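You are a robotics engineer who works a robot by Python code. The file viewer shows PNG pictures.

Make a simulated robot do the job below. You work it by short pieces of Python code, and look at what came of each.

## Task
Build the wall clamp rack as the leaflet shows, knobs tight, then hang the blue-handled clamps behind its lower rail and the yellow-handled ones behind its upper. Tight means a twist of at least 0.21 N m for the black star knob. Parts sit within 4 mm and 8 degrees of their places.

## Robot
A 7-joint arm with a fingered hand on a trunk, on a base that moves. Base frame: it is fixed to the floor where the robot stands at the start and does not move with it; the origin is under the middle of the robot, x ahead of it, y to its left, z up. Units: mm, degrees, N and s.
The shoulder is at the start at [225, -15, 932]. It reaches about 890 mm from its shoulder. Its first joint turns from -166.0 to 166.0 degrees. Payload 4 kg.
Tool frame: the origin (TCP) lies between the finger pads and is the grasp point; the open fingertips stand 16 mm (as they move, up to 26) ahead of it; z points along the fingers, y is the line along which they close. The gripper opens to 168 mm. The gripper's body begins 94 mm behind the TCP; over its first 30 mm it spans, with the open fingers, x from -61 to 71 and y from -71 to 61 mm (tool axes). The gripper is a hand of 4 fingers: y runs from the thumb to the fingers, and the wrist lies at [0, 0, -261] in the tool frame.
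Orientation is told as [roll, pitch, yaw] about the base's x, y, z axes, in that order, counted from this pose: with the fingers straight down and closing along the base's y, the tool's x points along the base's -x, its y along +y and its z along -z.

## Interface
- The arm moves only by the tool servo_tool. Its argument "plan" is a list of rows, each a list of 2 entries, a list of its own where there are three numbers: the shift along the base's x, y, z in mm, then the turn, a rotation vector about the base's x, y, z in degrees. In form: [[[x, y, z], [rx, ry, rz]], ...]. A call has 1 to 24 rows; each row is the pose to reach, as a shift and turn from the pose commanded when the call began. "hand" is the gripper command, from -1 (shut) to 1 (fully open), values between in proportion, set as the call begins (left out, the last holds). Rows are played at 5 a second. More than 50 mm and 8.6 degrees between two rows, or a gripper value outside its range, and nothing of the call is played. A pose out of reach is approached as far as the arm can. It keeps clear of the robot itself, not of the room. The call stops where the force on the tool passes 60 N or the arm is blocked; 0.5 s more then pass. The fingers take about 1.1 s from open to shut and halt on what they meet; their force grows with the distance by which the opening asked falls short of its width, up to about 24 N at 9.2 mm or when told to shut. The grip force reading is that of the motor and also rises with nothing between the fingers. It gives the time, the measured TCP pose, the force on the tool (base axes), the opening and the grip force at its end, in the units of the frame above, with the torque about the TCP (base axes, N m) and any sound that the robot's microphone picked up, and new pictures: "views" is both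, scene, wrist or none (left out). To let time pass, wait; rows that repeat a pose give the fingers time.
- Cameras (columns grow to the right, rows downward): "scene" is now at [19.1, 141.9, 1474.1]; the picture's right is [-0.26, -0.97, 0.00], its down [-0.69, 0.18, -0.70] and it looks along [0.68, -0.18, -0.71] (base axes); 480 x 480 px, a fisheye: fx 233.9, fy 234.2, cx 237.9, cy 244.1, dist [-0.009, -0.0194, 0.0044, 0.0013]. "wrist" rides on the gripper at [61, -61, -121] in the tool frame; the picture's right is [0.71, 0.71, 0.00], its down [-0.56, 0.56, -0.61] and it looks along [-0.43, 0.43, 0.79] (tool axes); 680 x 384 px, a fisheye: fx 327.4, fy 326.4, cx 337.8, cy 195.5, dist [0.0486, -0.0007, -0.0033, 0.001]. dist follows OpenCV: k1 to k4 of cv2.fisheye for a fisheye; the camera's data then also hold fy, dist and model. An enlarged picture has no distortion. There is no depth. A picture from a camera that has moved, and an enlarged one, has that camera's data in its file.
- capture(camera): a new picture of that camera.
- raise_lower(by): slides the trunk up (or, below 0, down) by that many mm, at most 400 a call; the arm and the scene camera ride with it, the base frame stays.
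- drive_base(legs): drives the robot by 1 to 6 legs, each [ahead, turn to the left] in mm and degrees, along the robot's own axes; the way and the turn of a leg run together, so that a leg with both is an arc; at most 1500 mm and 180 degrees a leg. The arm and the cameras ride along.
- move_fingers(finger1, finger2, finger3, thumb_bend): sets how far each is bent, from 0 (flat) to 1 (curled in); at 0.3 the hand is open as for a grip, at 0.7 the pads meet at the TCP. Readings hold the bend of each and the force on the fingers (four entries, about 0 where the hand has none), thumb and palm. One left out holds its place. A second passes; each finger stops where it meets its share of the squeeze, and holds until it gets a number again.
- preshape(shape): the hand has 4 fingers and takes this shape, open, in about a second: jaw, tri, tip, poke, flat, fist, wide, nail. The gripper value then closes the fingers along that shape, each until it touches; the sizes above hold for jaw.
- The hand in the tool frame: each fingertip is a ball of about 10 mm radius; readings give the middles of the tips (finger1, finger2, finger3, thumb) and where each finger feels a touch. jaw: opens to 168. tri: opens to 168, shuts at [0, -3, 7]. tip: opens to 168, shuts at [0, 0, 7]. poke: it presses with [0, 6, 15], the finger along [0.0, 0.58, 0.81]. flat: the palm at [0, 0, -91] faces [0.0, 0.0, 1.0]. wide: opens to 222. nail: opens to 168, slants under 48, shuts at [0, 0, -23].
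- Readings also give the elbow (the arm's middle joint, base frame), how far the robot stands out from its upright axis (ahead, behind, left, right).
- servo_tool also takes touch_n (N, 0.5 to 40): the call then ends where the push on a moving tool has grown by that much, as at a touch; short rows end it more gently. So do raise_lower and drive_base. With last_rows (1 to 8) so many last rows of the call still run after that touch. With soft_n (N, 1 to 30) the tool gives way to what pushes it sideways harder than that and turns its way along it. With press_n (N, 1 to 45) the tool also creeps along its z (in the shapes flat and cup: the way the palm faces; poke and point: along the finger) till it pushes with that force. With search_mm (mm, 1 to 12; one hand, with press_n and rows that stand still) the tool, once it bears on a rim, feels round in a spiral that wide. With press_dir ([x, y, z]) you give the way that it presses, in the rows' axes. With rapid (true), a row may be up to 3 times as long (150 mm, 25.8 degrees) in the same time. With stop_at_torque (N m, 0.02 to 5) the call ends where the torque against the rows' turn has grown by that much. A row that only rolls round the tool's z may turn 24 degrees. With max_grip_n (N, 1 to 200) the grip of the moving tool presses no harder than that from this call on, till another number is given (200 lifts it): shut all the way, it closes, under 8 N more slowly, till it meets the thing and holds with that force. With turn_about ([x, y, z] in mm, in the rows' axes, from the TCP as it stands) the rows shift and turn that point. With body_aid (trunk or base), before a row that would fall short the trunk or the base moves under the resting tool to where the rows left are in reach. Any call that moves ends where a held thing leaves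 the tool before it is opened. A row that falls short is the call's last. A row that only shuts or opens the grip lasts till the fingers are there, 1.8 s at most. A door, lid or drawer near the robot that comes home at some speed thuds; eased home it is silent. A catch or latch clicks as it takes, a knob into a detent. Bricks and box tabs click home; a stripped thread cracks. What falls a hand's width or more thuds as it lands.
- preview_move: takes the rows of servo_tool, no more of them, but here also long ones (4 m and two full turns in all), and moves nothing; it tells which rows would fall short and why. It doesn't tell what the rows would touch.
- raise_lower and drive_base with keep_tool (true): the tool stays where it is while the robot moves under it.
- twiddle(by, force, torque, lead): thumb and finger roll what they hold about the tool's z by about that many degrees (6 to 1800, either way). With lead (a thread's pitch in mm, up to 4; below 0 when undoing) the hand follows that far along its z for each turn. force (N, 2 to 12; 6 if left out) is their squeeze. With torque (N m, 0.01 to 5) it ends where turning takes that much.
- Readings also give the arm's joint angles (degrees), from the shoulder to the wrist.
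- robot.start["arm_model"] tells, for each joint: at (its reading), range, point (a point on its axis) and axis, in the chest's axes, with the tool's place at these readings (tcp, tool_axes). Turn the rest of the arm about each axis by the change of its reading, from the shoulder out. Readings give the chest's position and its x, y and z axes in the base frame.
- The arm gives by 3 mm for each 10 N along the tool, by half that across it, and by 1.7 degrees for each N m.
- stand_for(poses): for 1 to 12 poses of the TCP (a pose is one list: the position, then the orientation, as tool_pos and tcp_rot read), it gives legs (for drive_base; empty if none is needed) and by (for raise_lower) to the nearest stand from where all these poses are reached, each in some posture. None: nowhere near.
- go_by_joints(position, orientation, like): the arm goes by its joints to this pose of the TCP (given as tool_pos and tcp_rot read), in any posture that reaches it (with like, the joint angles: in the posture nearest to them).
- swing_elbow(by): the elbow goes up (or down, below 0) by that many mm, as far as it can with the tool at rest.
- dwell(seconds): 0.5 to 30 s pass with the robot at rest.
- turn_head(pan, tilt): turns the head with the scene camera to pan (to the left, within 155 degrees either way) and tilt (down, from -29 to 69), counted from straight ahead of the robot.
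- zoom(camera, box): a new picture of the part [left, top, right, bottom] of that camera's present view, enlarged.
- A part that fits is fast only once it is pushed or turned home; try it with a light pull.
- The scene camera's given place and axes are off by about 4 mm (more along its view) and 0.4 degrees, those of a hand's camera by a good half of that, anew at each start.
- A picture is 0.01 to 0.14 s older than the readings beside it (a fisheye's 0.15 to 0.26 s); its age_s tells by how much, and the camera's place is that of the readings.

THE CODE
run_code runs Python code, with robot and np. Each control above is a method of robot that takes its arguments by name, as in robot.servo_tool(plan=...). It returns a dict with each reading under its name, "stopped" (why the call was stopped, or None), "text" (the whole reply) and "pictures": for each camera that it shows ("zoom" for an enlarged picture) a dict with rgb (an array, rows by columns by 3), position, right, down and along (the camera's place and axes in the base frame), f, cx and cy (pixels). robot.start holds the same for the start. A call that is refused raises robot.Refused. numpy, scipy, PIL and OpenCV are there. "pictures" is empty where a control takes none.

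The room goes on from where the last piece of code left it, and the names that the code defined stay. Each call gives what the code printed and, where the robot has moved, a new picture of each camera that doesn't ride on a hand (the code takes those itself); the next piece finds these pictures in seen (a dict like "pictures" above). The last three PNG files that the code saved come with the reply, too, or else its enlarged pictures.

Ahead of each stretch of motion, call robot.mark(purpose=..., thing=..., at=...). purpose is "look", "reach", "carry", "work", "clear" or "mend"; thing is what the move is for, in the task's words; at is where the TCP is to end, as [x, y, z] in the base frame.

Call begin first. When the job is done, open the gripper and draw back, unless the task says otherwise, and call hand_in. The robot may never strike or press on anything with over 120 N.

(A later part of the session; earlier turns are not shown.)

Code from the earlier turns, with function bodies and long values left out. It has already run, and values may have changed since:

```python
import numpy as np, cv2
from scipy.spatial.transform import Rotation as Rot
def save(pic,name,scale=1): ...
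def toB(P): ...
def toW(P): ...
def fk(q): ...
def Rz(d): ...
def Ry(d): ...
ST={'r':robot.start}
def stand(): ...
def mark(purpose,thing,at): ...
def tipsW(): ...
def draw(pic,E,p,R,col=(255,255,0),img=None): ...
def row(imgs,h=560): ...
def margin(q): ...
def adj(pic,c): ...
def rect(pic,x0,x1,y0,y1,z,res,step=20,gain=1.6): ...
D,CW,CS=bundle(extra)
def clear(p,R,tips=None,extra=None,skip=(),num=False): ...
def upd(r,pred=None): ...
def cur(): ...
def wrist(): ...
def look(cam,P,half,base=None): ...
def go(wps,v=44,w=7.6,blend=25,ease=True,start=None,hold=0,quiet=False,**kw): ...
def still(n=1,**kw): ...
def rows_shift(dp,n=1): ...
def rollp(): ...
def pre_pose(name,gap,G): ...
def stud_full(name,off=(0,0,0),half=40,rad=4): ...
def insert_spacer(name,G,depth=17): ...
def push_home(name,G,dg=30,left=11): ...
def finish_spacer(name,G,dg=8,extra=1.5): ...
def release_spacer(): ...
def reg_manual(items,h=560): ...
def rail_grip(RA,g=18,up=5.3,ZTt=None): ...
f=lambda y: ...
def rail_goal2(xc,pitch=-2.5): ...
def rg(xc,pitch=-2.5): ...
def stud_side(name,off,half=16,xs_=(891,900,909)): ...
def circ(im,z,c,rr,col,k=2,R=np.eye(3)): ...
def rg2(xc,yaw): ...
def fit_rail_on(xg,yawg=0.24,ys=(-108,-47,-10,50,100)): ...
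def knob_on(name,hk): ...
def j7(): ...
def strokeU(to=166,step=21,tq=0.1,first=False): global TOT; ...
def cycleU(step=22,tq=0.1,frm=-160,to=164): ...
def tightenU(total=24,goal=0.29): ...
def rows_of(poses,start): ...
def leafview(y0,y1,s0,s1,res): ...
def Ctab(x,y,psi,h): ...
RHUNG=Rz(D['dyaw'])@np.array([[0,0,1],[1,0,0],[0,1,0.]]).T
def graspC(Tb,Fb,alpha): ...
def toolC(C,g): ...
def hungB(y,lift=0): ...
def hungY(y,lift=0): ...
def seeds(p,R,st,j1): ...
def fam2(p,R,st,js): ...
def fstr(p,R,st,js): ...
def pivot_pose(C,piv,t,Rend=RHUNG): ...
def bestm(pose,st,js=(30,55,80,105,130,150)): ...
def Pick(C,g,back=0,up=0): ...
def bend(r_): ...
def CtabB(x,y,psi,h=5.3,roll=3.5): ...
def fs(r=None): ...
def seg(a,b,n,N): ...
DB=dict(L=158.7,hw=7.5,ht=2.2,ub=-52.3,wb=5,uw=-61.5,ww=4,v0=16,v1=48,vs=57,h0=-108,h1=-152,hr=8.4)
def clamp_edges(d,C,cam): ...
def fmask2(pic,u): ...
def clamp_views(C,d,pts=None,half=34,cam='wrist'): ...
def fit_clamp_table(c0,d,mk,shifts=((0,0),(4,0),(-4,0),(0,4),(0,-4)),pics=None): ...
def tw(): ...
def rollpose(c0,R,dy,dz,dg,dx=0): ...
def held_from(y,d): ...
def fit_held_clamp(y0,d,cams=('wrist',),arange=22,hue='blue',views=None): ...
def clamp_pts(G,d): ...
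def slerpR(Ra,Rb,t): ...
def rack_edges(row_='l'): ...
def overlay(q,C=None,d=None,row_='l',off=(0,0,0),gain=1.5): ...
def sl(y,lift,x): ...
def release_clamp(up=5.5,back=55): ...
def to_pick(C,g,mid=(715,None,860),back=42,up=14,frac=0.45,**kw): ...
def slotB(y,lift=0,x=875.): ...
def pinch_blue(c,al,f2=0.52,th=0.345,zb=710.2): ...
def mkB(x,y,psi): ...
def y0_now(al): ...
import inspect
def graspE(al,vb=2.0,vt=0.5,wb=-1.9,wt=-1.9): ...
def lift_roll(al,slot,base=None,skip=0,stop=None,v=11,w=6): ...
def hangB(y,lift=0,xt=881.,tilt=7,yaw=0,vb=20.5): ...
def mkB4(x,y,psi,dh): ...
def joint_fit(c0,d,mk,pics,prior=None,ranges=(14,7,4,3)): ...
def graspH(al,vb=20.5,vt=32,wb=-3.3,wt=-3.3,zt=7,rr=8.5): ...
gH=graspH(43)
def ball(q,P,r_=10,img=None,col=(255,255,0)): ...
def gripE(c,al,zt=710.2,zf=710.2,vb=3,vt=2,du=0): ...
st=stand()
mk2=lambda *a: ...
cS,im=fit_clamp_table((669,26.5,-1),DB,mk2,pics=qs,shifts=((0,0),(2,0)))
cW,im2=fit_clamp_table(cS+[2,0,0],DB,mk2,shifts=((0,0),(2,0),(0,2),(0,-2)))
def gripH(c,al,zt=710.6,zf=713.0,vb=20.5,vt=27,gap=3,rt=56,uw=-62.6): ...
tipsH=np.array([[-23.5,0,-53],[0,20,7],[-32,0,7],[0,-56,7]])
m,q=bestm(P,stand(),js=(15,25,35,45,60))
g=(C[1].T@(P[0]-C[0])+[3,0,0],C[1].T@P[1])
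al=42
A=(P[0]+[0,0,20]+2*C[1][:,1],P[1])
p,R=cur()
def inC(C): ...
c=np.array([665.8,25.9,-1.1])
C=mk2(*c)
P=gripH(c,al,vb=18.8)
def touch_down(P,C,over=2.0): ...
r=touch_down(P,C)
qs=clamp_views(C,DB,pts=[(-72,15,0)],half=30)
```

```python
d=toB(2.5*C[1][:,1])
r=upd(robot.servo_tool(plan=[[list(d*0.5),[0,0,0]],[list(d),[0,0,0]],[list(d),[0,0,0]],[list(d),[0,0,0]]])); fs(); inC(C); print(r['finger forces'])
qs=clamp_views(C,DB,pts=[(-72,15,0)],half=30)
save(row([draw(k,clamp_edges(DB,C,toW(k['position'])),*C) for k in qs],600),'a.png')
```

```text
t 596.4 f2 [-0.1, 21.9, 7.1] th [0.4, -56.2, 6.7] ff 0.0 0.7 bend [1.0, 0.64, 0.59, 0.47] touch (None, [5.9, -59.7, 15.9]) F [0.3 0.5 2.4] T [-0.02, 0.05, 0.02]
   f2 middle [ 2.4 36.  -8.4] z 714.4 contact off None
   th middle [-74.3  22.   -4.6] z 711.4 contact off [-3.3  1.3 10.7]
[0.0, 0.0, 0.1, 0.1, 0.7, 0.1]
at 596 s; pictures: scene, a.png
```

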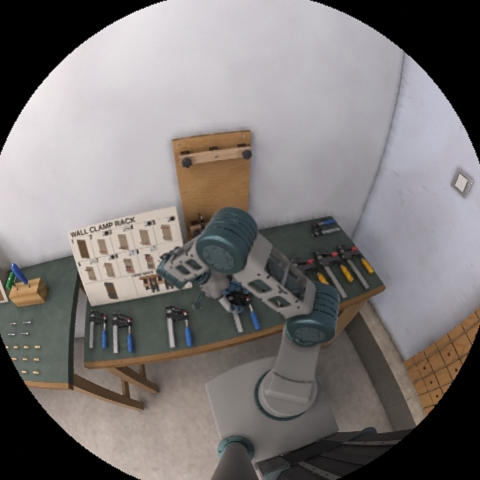

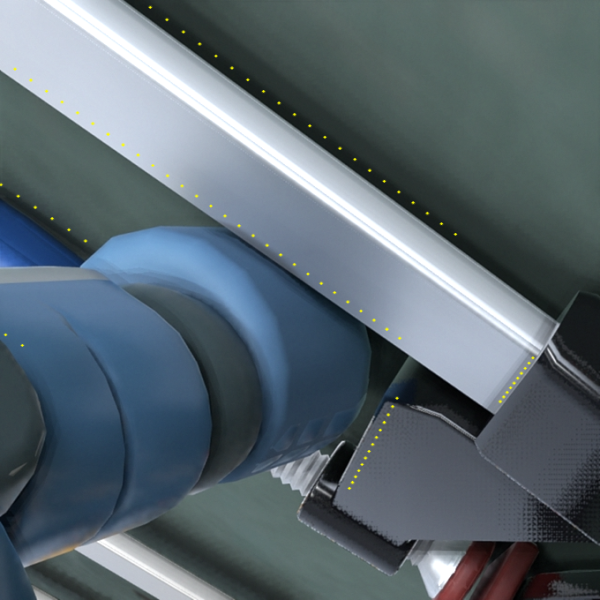

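```python
r=upd(robot.move_fingers(finger2=0.76)); r=still(1); fs(); inC(C); print(r['finger forces'])
qs=clamp_views(C,DB,pts=[(-72,15,0),(-25,25,0)],half=30)
save(row([draw(k,clamp_edges(DB,C,toW(k['position'])),*C) for k in qs],600),'a.png')
```

```text
t 598.4 f2 [-0.5, 0.8, 0.5] th [-0.3, -58.4, 7.7] ff 7.0 1.3 bend [1.0, 0.75, 0.59, 0.48] touch ([6.0, -1.4, 8.4], [2.1, -50.1, 7.4]) F [0.6 1.4 6.1] T [-0.04, -0.04, 0.01]
   f2 middle [-17.4  28.1 -13.6] z 719.8 contact off [-1.7 -0.1 10.3]
   th middle [-76.1  22.1  -5.4] z 712.1 contact off [ 8.6 -0.5  1. ]
[0.1, 7.0, 0.0, 0.1, 1.3, 0.0]
at 598 s; pictures: scene, a.png
```

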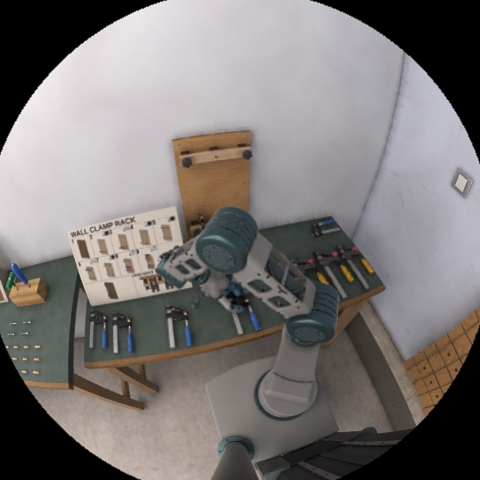

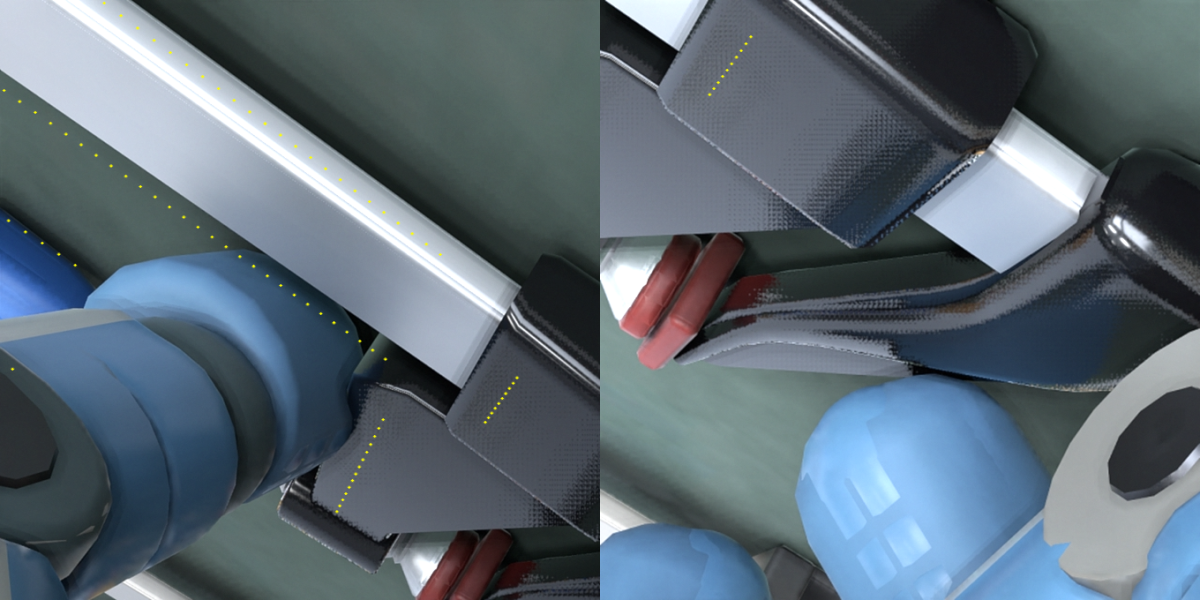

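```python
p,R=cur(); mark('mend','blue-handled clamp',p+[-21,3,0])
r=go([(p+[-3,0,10],R),(p+[-20,3,19],R)],v=18,blend=5,quiet=True)
r=upd(robot.move_fingers(finger2=bend(44),thumb_bend=bend(36))); r=still(3); fs(); inC(C)
cW,im2=fit_clamp_table(c+[-4,0,0],DB,mk2,shifts=((0,0),(2,0),(0,2),(0,-2)),pics=clamp_views(C,DB,pts=[(-72,15,0),(-115,10,0)],half=30))
qs=[adj(look('scene',C[0]+C[1]@np.array(pt),55),CS) for pt in [(-115,25,0)]]
cS,im=fit_clamp_table(c+[-5,0,0],DB,mk2,pics=qs,shifts=((0,0),(2,0),(0,3),(0,-3)))
save(np.hstack([im,im2]),'a.png')
```

```text
t 601.2 f2 [0.6, 14.9, 0.0] th [-0.4, -30.0, 6.3] ff 10.8 2.4 bend [1.0, 0.7, 0.59, 0.6] touch ([5.2, 13.1, 9.8], [4.2, -24.5, 9.8]) F [-3.7  1.2 10.9] T [-0.04, -0.09, 0.02]
   f2 middle [ -5.5  29.  -17.7] z 723.7 contact off [-1.7  2.6 10.5]
   th middle [-50.2  26.  -11.1] z 717.6 contact off [ 5.9 -0.2  5.3]
numpy/_core/fromnumeric.py:3860: RuntimeWarning: Mean of empty slice.
  return _methods._mean(a, axis=axis, dtype=dtype,
numpy/_core/_methods.py:144: RuntimeWarning: invalid value encountered in scalar divide
  ret = ret.dtype.type(ret / rcount)
clamp (array([1132. ,    7.8,   -4.4]), nan, 0)
clamp (array([650.5,  27. ,  -3.9]), 0.5274396661466578, 115)
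at 601 s; pictures: scene, a.png
```

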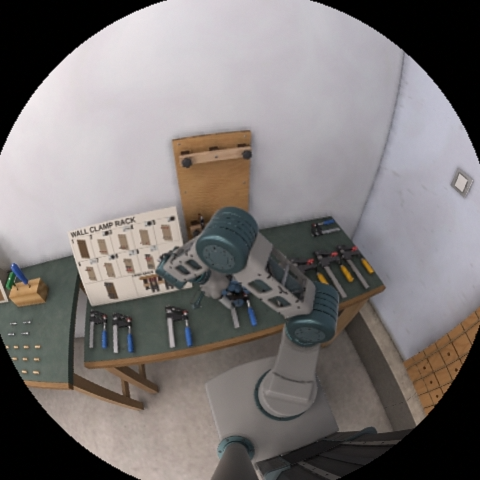

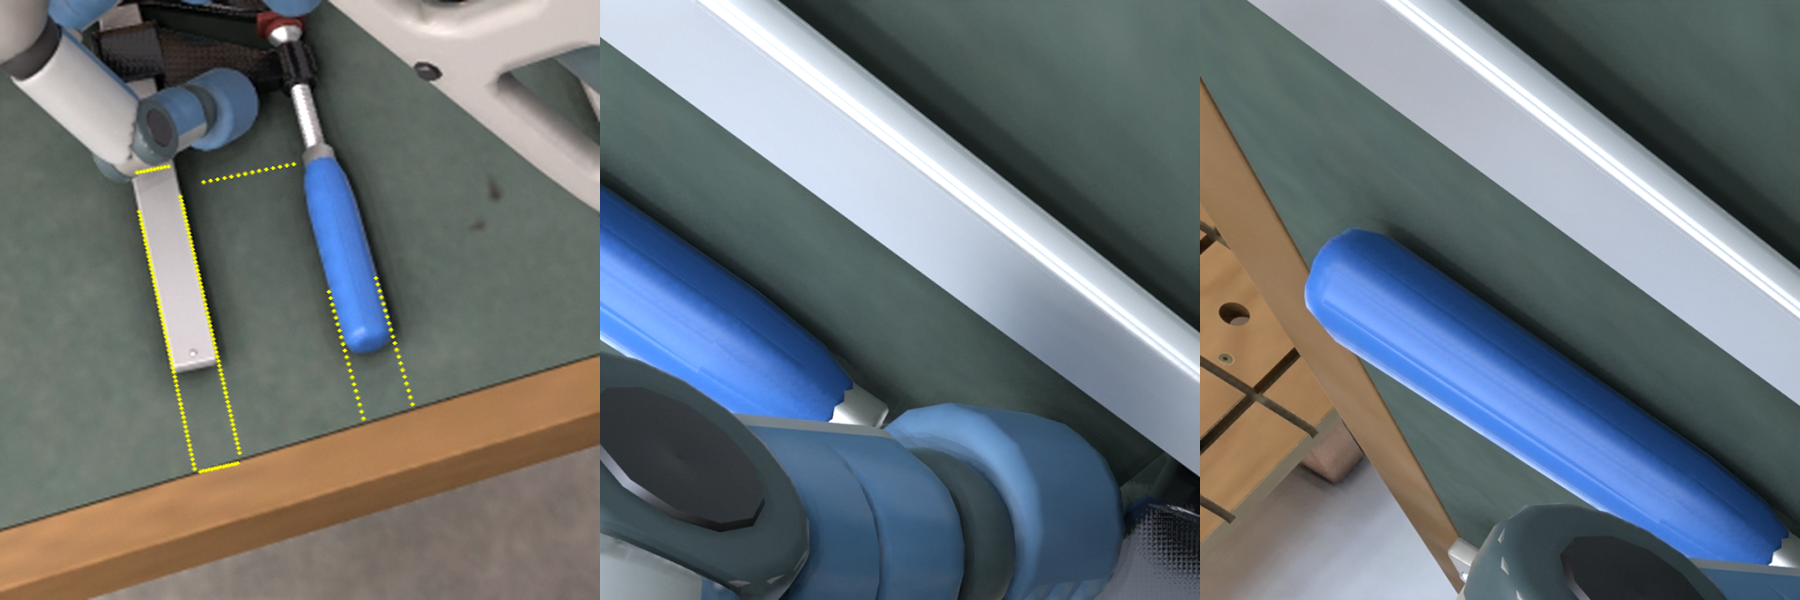

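```python
def go_on(wps,**kw):
    """a move that is taken up again if the 'held thing left' stop cuts it short"""
    for i in range(3):
        r=go(wps,**kw)
        if not r['stopped'] or 'left the tool' not in r['stopped']: break
        print('  (resumed)'); wps=wps[-1:]
    return r
p,R=cur(); print(p,P[0])
r=go_on([(p+[0,0,16],R)],v=16,quiet=True); print(r['stopped']); fs()
r=upd(robot.move_fingers(finger2=bend(44),thumb_bend=bend(36))); r=still(2); fs()
C=mk2(686,27,-4)
qs=[adj(look('scene',C[0]+C[1]@np.array(pt),55),CS) for pt in [(-115,25,0)]]
cS,im=fit_clamp_table((686,25,-4),DB,mk2,pics=qs,shifts=((0,0),(4,0),(-4,0),(0,3),(0,-3)))
C=mk2(*cS); inC(C)
cW,im2=fit_clamp_table(cS+[2,0,0],DB,mk2,shifts=((0,0),(2,0),(0,2),(0,-2)),pics=clamp_views(C,DB,pts=[(-72,15,0),(-115,10,0)],half=30))
save(np.hstack([im,im2]),'a.png')
```

```text
[645.3  -0.4 723.4] [647.    2.3 717.9]
  (resumed)
None
t 603.2 f2 [-0.4, 44.6, 7.4] th [-0.7, -27.3, 4.5] ff 0.1 0.1 bend [1.0, 0.53, 0.59, 0.6] touch None F [-0.4  0.8  0.2] T [0.0, 0.02, 0.03]
t 604.5 f2 [-0.4, 44.6, 7.4] th [-0.2, -37.1, 6.5] ff 0.1 0.1 bend [1.0, 0.53, 0.59, 0.57] touch None F [ 0.1  0.1 -0.4] T [-0.02, 0.02, 0.03]
clamp (array([685.4,  23.6,  -4.5]), 0.5479368521711976, 164)
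   f2 middle [  6.2  38.1 -28.9] z 734.9 contact off None
   th middle [-74.9  28.2 -25.3] z 732.1 contact off None
clamp (array([689.2,  23.9,  -4.5]), 0.9720603559390621, 131)
at 605 s; pictures: scene, a.png
```

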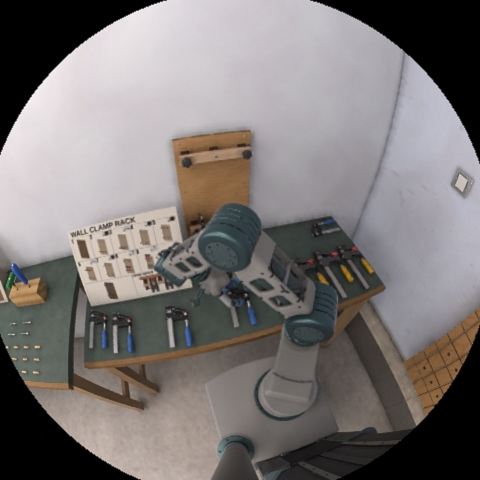

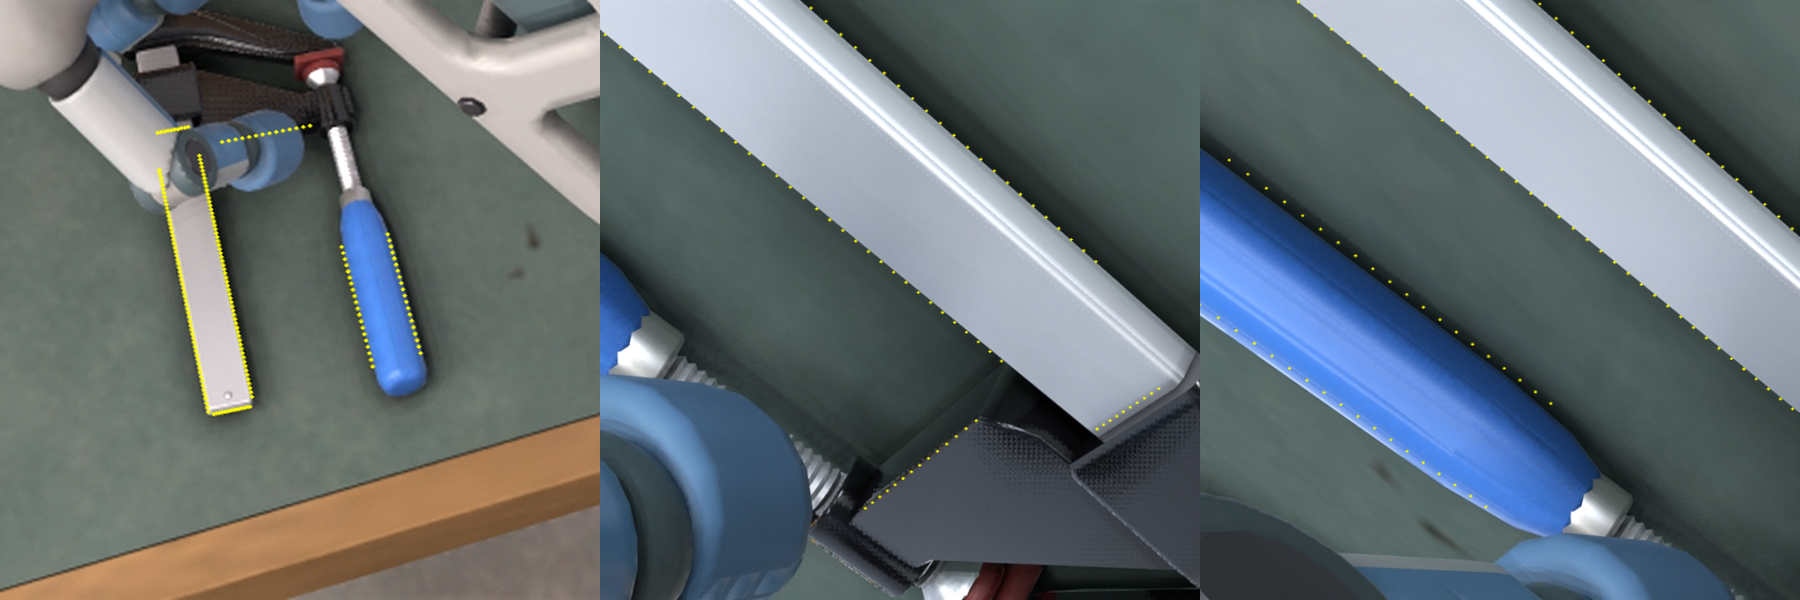

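```python
c=np.array([688.8,23.9,-4.5]); C=mk2(*c)
r=upd(robot.move_fingers(finger2=bend(41),thumb_bend=bend(31))); 
P=gripH(c,42,zt=711.6,zf=711.3,vb=20.3,vt=38,gap=2.5,rt=31.5)
print(bestm(P,stand(),js=(15,25,35,45,60)))
mark('mend','blue-handled clamp',P[0])
r=go([(P[0]+[0,0,12]+1.5*C[1][:,1],P[1]),(P[0]+[0,0,2.0],P[1])],v=14,w=5,blend=3,quiet=True)
r=upd(robot.servo_tool(plan=[[[0,0,-0.8*i],[0,0,0]] for i in range(1,8)],touch_n=2.5)); print(r['stopped'] and r['stopped'][:40]); r=still(1); fs(); inC(C)
qs=clamp_views(C,DB,pts=[(-72,15,0)],half=30)
save(row([draw(k,clamp_edges(DB,C,toW(k['position'])),*C) for k in qs],600),'a.png')
```

```text
(41.776933762240276, array([ 35. , -83.7,  46.1,  96. ,  42.2,  72.5,  34.7]))
stopped in row 5: the force on the tool 
t 609.0 f2 [-0.5, 40.5, 6.3] th [0.2, -29.1, 7.0] ff 0.1 0.5 bend [1.0, 0.55, 0.59, 0.6] touch (None, [5.9, -30.6, 18.4]) F [-0.   0.2  0.1] T [-0.03, 0.02, 0.0]
   f2 middle [-7.4 43.7 -7.4] z 713.6 contact off None
   th middle [-73.1  20.7  -6. ] z 712.7 contact off [-2.3  2.3 12.4]
at 609 s; pictures: scene, a.png
```

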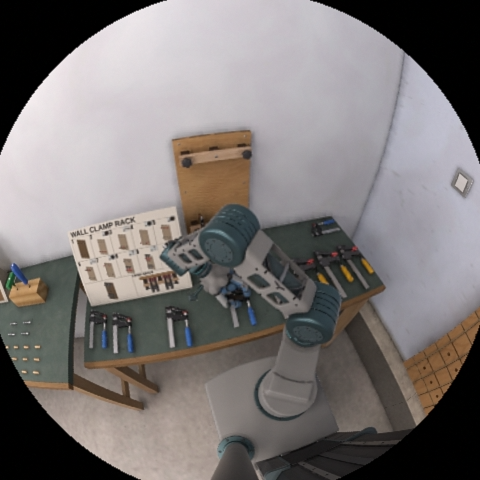

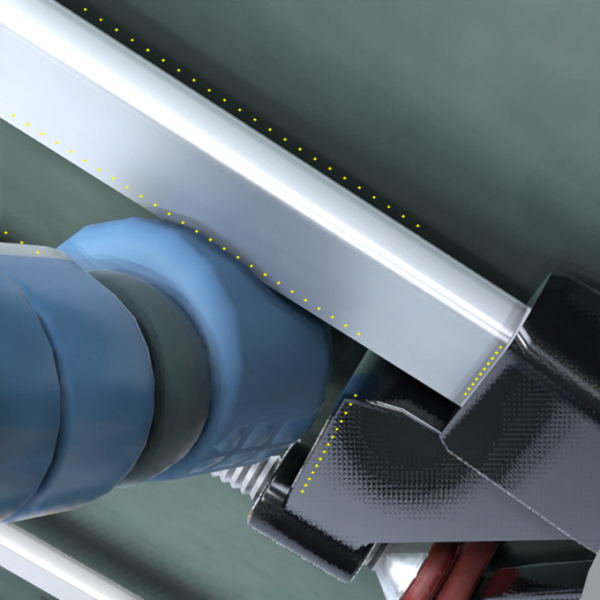

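```python
def tip_adjust(dth,df2,n=2):
    """lower the thumb and finger 2 by these many mm"""
    p,R=cur(); T=tipsW(); y=T[1]-T[3]; L_=np.linalg.norm(y); ax=np.cross([0,0,1.],y); ax/=np.linalg.norm(ax); a=np.degrees((df2-dth)/L_)
    Q=Rot.from_rotvec(ax*a,degrees=True).as_matrix(); d=T[3]+[0,0,-dth]+Q@(p-T[3])-p
    rows=[[list(toB(d*k)),list(toB(ax*a*k))] for k in [i/n for i in range(1,n+1)]+[1,1]]
    return upd(robot.servo_tool(plan=rows))
r=tip_adjust(0.7,2.8); fs(); inC(C)
if r['finger forces'][1]>0.25 or abs(toW(r['contact_force'])[2])>1.0:
    r=upd(robot.move_fingers(finger2=0.70)); r=still(1); fs(); inC(C)
qs=clamp_views(C,DB,pts=[(-72,15,0),(-25,25,0)],half=30)
save(row([draw(k,clamp_edges(DB,C,toW(k['position'])),*C) for k in qs],600),'a.png')
```

```text
t 610.1 f2 [-0.5, 40.5, 6.3] th [-0.3, -29.7, 6.9] ff 7.7 0.0 bend [1.0, 0.55, 0.59, 0.6] touch ([5.6, 43.5, 17.6], None) F [-0.5 -1.   8.2] T [-0.18, -0.27, -0.08]
   f2 middle [-7.2 43.9 -7.1] z 713.3 contact off [ 1.8  3.3 12.6]
   th middle [-73.4  20.6  -7.4] z 714.1 contact off None
t 611.3 f2 [0.1, 38.8, 9.1] th [-0.3, -29.7, 6.9] ff 11.3 0.1 bend [1.0, 0.56, 0.59, 0.6] touch ([5.7, 42.3, 18.9], None) F [ 3.5 -0.7 11.3] T [-0.29, -0.44, 0.04]
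   f2 middle [-7.6 44.5 -6.1] z 712.2 contact off [ 2.6  3.  11.1]
   th middle [-71.8  20.7  -8.3] z 715.0 contact off None
at 611 s; pictures: scene, a.png
```

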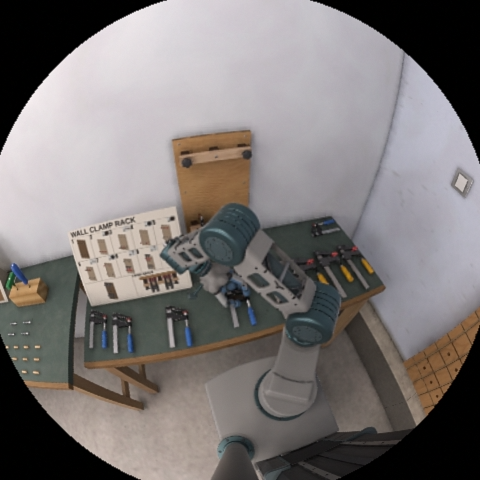

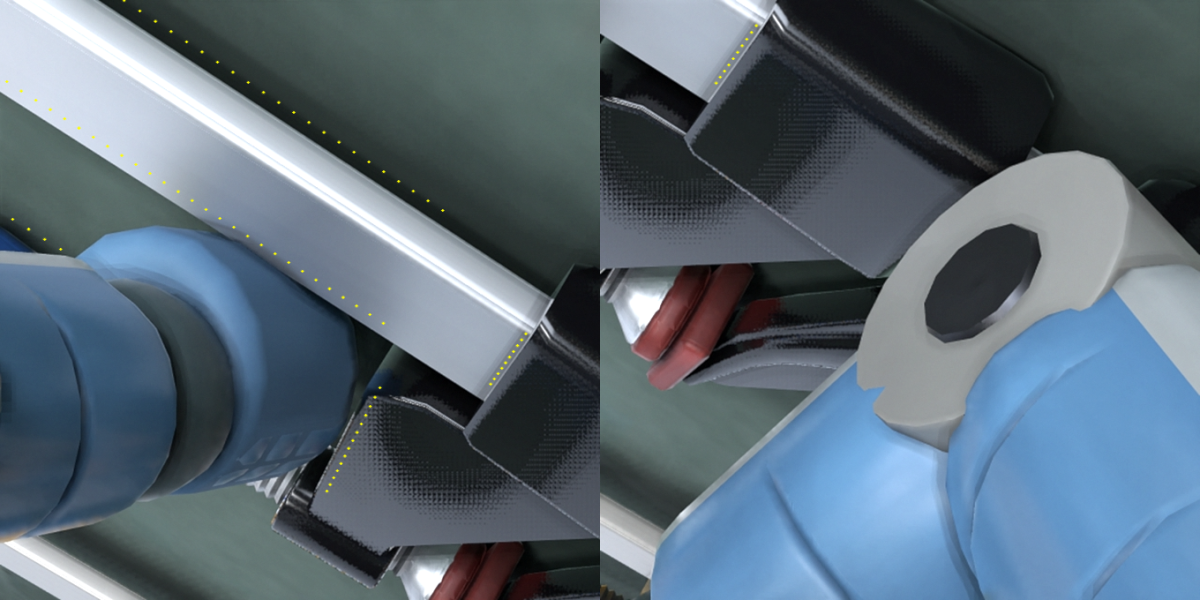

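```python
r=tip_adjust(0.0,-2.6,n=3); print(r['stopped']); r=still(2); fs(); inC(C)
qs=clamp_views(C,DB,pts=[(-72,15,0),(-25,25,0)],half=30)
save(row([draw(k,clamp_edges(DB,C,toW(k['position'])),*C) for k in qs],600),'a.png')
```

```text
None
t 613.1 f2 [-0.8, 38.3, 10.1] th [-0.3, -29.7, 6.9] ff 8.2 0.0 bend [1.0, 0.56, 0.59, 0.6] touch ([5.3, 41.2, 21.2], None) F [ 3.1 -0.4  7.9] T [-0.22, -0.35, 0.1]
   f2 middle [-8.2 45.  -5.2] z 711.4 contact off [ 2.2  3.4 12.4]
   th middle [-71.5  20.   -5.5] z 712.2 contact off None
at 613 s; pictures: scene, a.png
```

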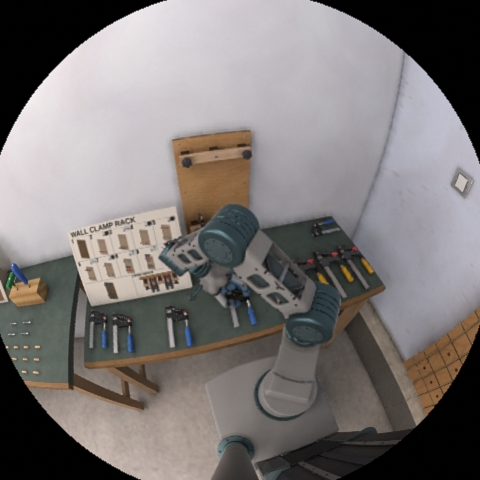

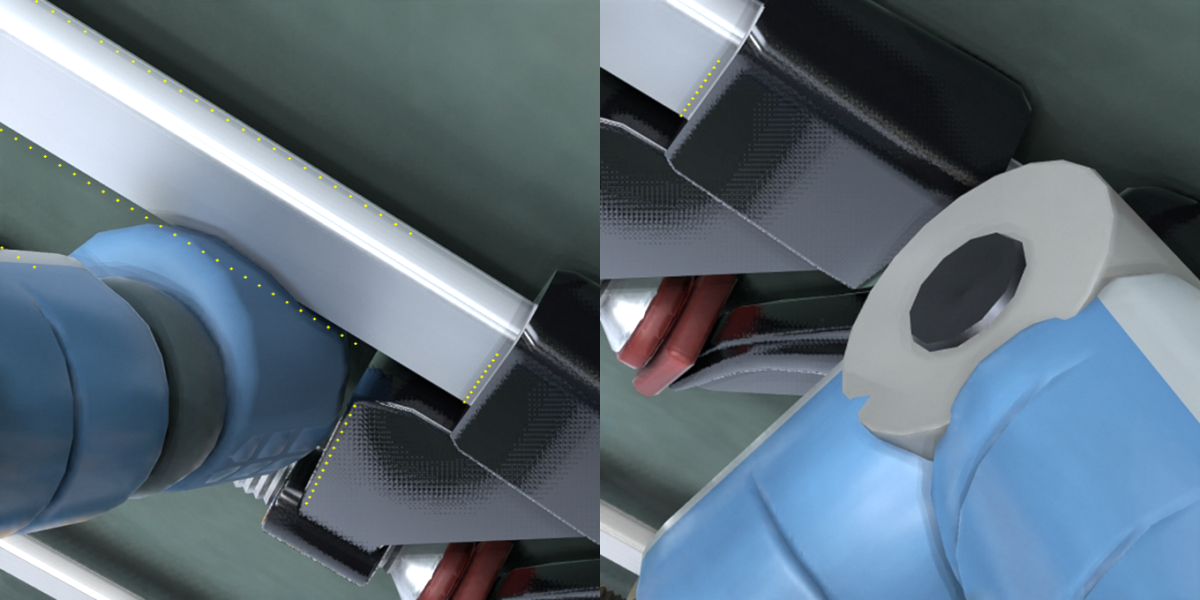

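```python
r=upd(robot.move_fingers(thumb_bend=0.645)); r=still(1); fs(); inC(C)
qs=clamp_views(C,DB,pts=[(-72,15,0),(-25,25,0)],half=30)
save(row([draw(k,clamp_edges(DB,C,toW(k['position'])),*C) for k in qs],600),'a.png')
```

```text
t 615.1 f2 [-0.3, 40.5, 10.5] th [0.3, -22.0, 9.5] ff 9.8 2.2 bend [1.0, 0.54, 0.59, 0.66] touch ([5.6, 40.7, 19.0], [1.9, -15.1, 7.9]) F [ 2.3 -0.7  7.7] T [-0.21, -0.32, 0.03]
   f2 middle [-7.  45.  -5.4] z 711.6 contact off [ 0.1  1.  10.3]
   th middle [-65.6  23.2  -4.3] z 710.9 contact off [ 7.3  0.2 -0.4]
at 615 s; pictures: scene, a.png
```

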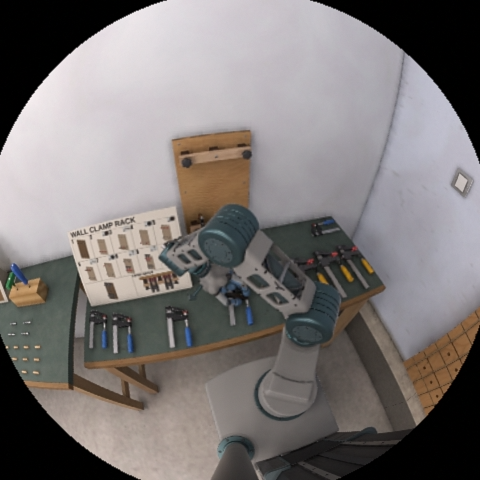

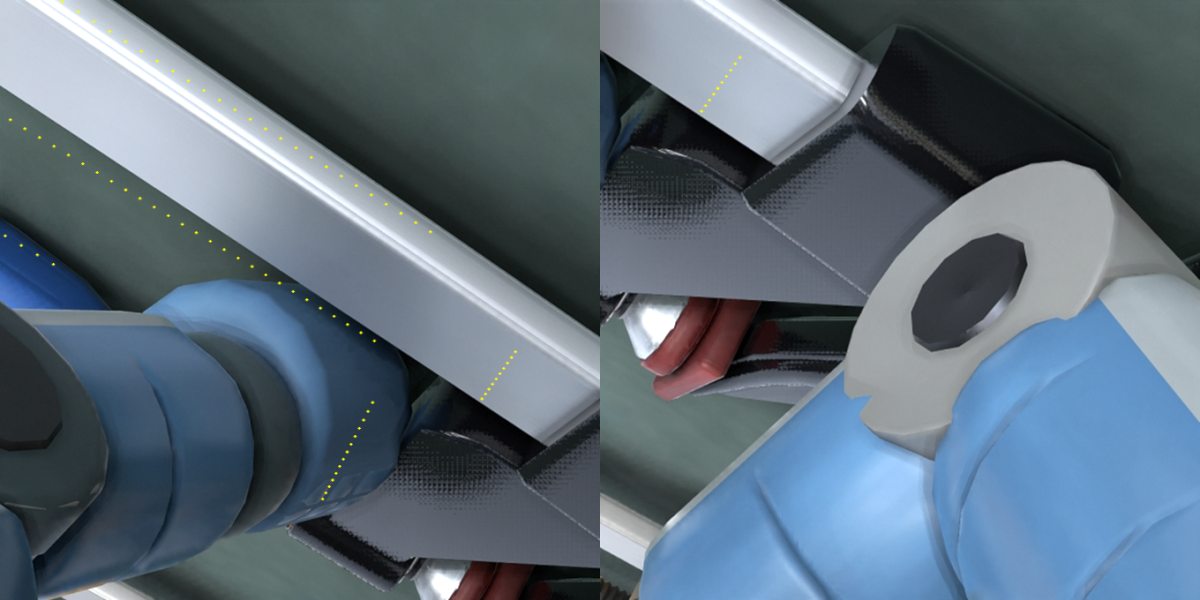

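```python
r=upd(robot.move_fingers(thumb_bend=0.668)); r=still(1); fs(); inC(C)
qs=clamp_views(C,DB,pts=[(-72,15,0),(-25,25,0)],half=30)
save(row([draw(k,clamp_edges(DB,C,toW(k['position'])),*C) for k in qs],600),'a.png')
```

```text
t 617.1 f2 [0.0, 43.3, 11.7] th [-0.1, -17.5, 9.1] ff 10.0 7.7 bend [1.0, 0.53, 0.59, 0.68] touch ([3.4, 40.4, 14.8], [2.7, -11.6, 8.7]) F [0.8 0.5 8.2] T [-0.13, -0.12, 0.02]
   f2 middle [-4.7 47.6 -4.9] z 711.1 contact off [-2.4 -1.5  4.6]
   th middle [-61.5  25.9  -5.7] z 712.3 contact off [ 6.4 -0.3  1.4]
at 617 s; pictures: scene, a.png
```

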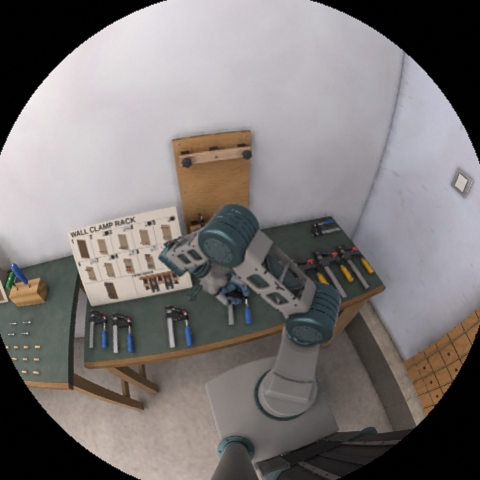

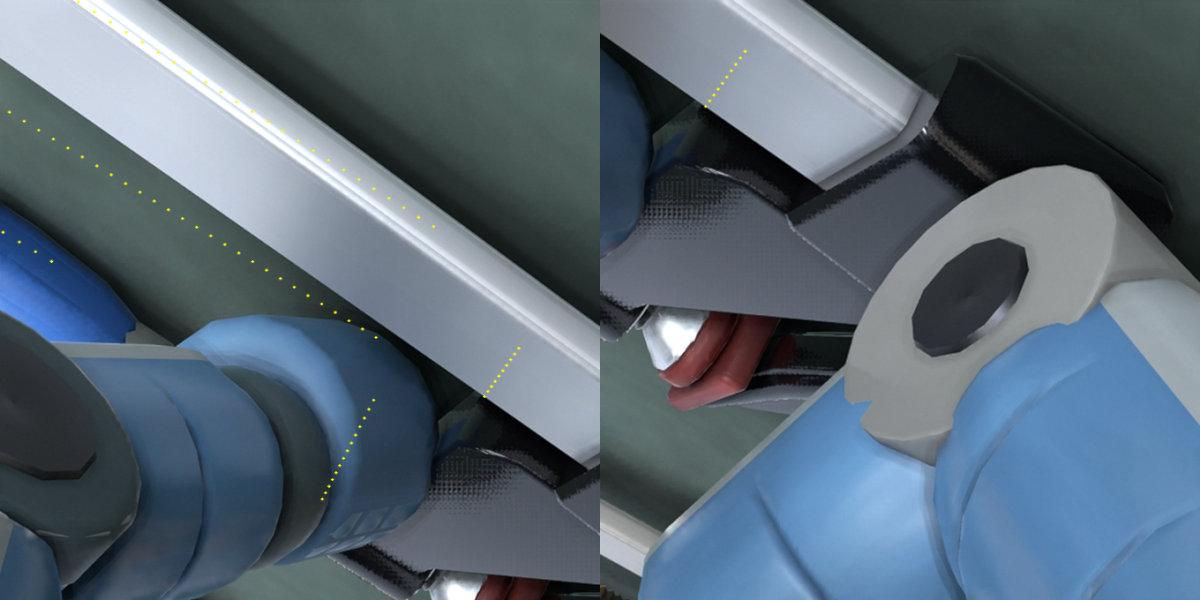

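```python
p,R=cur(); mark('carry','blue-handled clamp',toolC(hangB(46.5),gH)[0])
r=go([(p+[0,0,12],R)],v=4,hold=2,quiet=True); print(r['stopped']); fs(); inC(C)
q=wrist(); save(q['rgb'],'b.png')
save(row([look('scene',np.array([620,10,720.]),100)['rgb']],680),'a.png')
```

```text
stopped in row 2: the held thing left the tool; the commanded pose is now the measured one
t 618.0 f2 [0.1, 40.0, 12.0] th [0.7, -19.2, 6.0] ff 5.7 5.8 bend [1.0, 0.55, 0.59, 0.64] touch ([1.7, 34.4, 11.8], [4.0, -13.5, 7.6]) F [-1.7 -0.3  2.8] T [-0.02, -0.01, 0.03]
   f2 middle [-6.6 46.6 -5.4] z 711.6 contact off [-4.8 -3.1  1. ]
   th middle [-61.1  22.9  -8.2] z 714.7 contact off [6.  0.5 3.2]
at 618 s; pictures: scene, b.png, a.png
```

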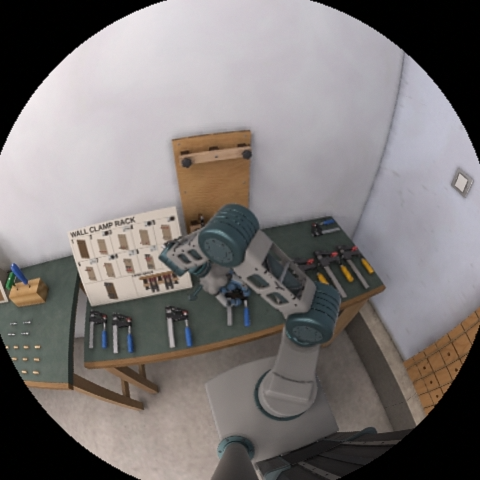

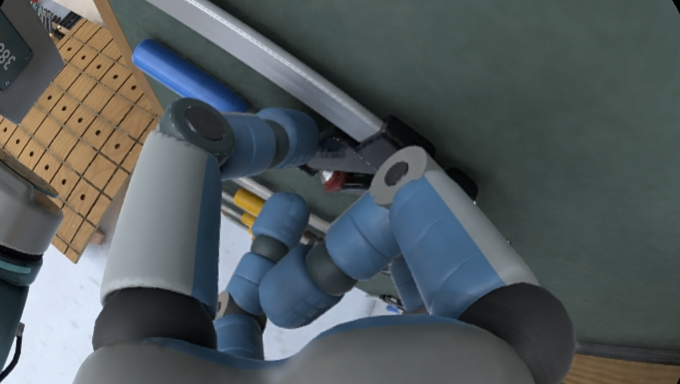

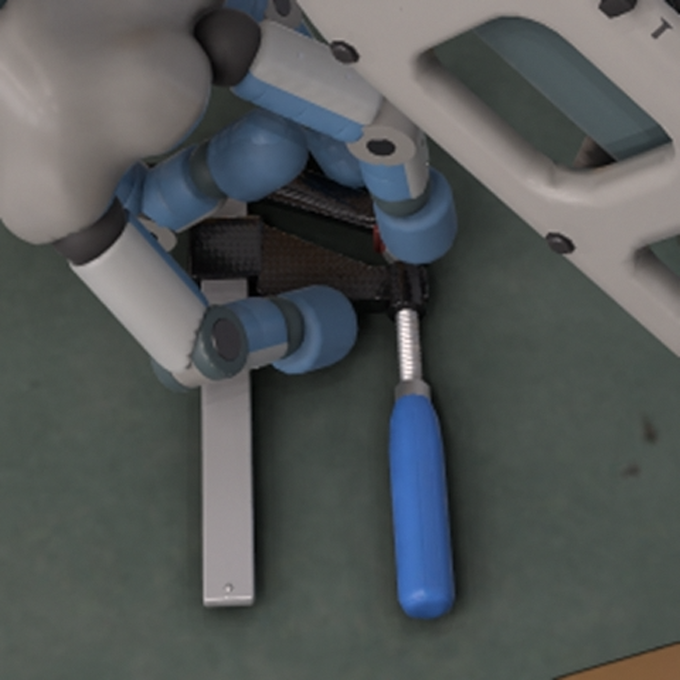

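```python
import time
S2=np.sqrt(0.5)
RX4=np.array([[-S2,0,-S2],[-S2,0,S2],[0,1,0]]).T      # tool axes in the clamp's frame (u,v,w)
print(np.linalg.det(RX4))
def graspX(u=-26,v=-5,w=0): return np.array([u,v-8.,w]),RX4
gX=graspX()
def edgeC(Ys,psi,x=470.7): return mk2(x,Ys,psi)
def hangX(y,lift=0,x=875.,tilt=0):
    """bar centre at X'=x on the level of the rail's top; web on the rail"""
    R=Ry(-tilt)@RHUNG; t=np.radians(tilt)
    return np.array([x-y*np.radians(D['dyaw']),y,834.6-(892.6-x)*np.tan(t)+lift])-R@[-62.6,0,0],R
def armW(q,st):
    p,R,Pj,A=fk(q); return Pj@Rz(st[2]).T+[st[0],st[1],st[3]]
def armclear(q,st):
    Pj=armW(q,st); pts=[]
    for a,b,r_ in ((Pj[0]+[0,0,50],Pj[1]+[0,0,-30],65),(Pj[1],Pj[2],65),(Pj[2],Pj[3],60),(Pj[3],Pj[4],55),(Pj[4],Pj[5],52)):
        for s in np.linspace(0,1,6): pts.append([*(a+(b-a)*s),r_])
    pts=np.array(pts); dx=np.maximum(499-pts[:,0],0); dz=np.maximum(pts[:,2]-701,0)+np.maximum(600-pts[:,2],0)
    return (np.hypot(dx,dz)-pts[:,3]).min()
def best2(pose,st,js=range(-150,151,25)):
    b=(-99,None)
    for q in fam2(*pose,st,js):
        if q is not None and armclear(q,st)>10:
            m=min(margin(np.r_[q[:6],0]),q[3]-5)
            if m>b[0]: b=(m,q)
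    return b
t0=time.time()
for stx,hd in ((-60,0),(20,0),(100,0)):
  for ch in (760,860,950):
    st_=(stx,0,hd,ch); out=[]
    for y_,l in ((45,0),(-73,0),(-73,112)): out.append(round(best2(toolC(hangX(y_,l),gX),st_)[0]))
    o2=[round(best2(toolC(edgeC(Ys,120),gX),st_)[0]) for Ys in (-300,-100,100,300,450)]
    print(st_,'hang',out,'pick',o2,round(time.time()-t0))
```

```text
1.0
(-60, 0, 0, 760) hang [66, 66, 63] pick [0, 11, 20, 4, 31] 2
(-60, 0, 0, 860) hang [63, 62, 67] pick [-5, 9, 12, -2, 30] 4
(-60, 0, 0, 950) hang [62, 62, 62] pick [-5, 10, 12, -2, 27] 6
(20, 0, 0, 760) hang [57, 55, 70] pick [-7, 1, 1, -7, 20] 7
(20, 0, 0, 860) hang [52, 50, 56] pick [-7, 6, 6, -5, 28] 9
(20, 0, 0, 950) hang [55, 53, 51] pick [-7, 20, 7, 9, 26] 12
(100, 0, 0, 760) hang [44, 45, 47] pick [-12, -4, -14, -14, 14] 14
(100, 0, 0, 860) hang [39, 44, 45] pick [-6, 7, -1, -10, 14] 16
(100, 0, 0, 950) hang [37, 42, 44] pick [-6, 24, -6, 8, 14] 18
at 618 s; pictures: none, as the robot has not moved
```

```python
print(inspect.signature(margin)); print(margin(np.array([0,0,17,74,0,0,0.])),margin(np.array([0,0,17,74,70,0,0.])))
Rh0=mk2(0,0,90)[1]@RX4
for ch in (700,780,860,950):
    print('chest',ch,'   rows: wrist ahead of j1 axis; cols: left -450..450')
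    for a in (100,200,300,400,500):
        out=[]
        for b in (-450,-300,-150,0,150,300,450):
            pose=(np.array([a+60+261.,b,706]),Rh0); bb=-99
            for q in fam2(*pose,(0,0,0,ch),range(-160,161,20)):
                if q is not None: bb=max(bb,min(margin(np.r_[0,q[1:6],0]),q[3]-5))
            out.append('%4d'%bb)
        print('  ',a,''.join(out))
```

```text
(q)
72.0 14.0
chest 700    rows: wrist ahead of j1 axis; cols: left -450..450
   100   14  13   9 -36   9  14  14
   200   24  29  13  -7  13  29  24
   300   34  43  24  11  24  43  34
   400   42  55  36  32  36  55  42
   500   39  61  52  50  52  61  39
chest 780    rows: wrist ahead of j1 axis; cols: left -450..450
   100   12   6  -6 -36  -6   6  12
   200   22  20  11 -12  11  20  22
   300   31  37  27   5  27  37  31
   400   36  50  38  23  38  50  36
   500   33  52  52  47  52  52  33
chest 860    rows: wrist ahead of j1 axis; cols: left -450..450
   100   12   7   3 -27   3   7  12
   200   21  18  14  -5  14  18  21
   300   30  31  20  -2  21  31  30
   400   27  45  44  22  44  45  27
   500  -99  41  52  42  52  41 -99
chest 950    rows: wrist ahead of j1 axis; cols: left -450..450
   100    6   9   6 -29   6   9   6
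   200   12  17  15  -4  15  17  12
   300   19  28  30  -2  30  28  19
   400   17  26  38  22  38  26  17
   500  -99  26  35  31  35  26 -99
at 618 s; pictures: none, as the robot has not moved
```

```python
p,R=cur(); mark('clear','blue-handled clamp',p+[0,0,45])
r=upd(robot.move_fingers(finger2=bend(50),thumb_bend=bend(30))); fs()
r=go_on([(p+[0,0,45],R)],v=20,quiet=True); print(r['stopped']); fs()
mark('look','room on the right',cur()[0])
r=robot.turn_head(pan=-75,tilt=50); upd(r); q=r['pictures']['scene']
print(toW(q['position']))
save(rect(adj(q,CS),-500,900,-1000,100,0,1.6,step=100,gain=1.3),'a.png')
save(cv2.resize(q['rgb'],None,fx=2,fy=2,interpolation=cv2.INTER_CUBIC),'b.png')
```

```text
t 619.3 f2 [0.3, 49.8, 7.7] th [-0.4, -30.0, 6.4] ff 0.1 0.0 bend [1.0, 0.51, 0.59, 0.6] touch None F [-0.5  0.1  0.8] T [-0.0, -0.01, 0.0]
None
t 620.6 f2 [-0.8, 48.7, 7.0] th [0.4, -30.5, 7.2] ff 0.0 0.0 bend [1.0, 0.51, 0.59, 0.6] touch None F [-0.3 -0.5  0.4] T [0.03, -0.0, -0.03]
[ 170.1   75.2 1403.7]
at 622 s; pictures: scene, a.png, b.png
```

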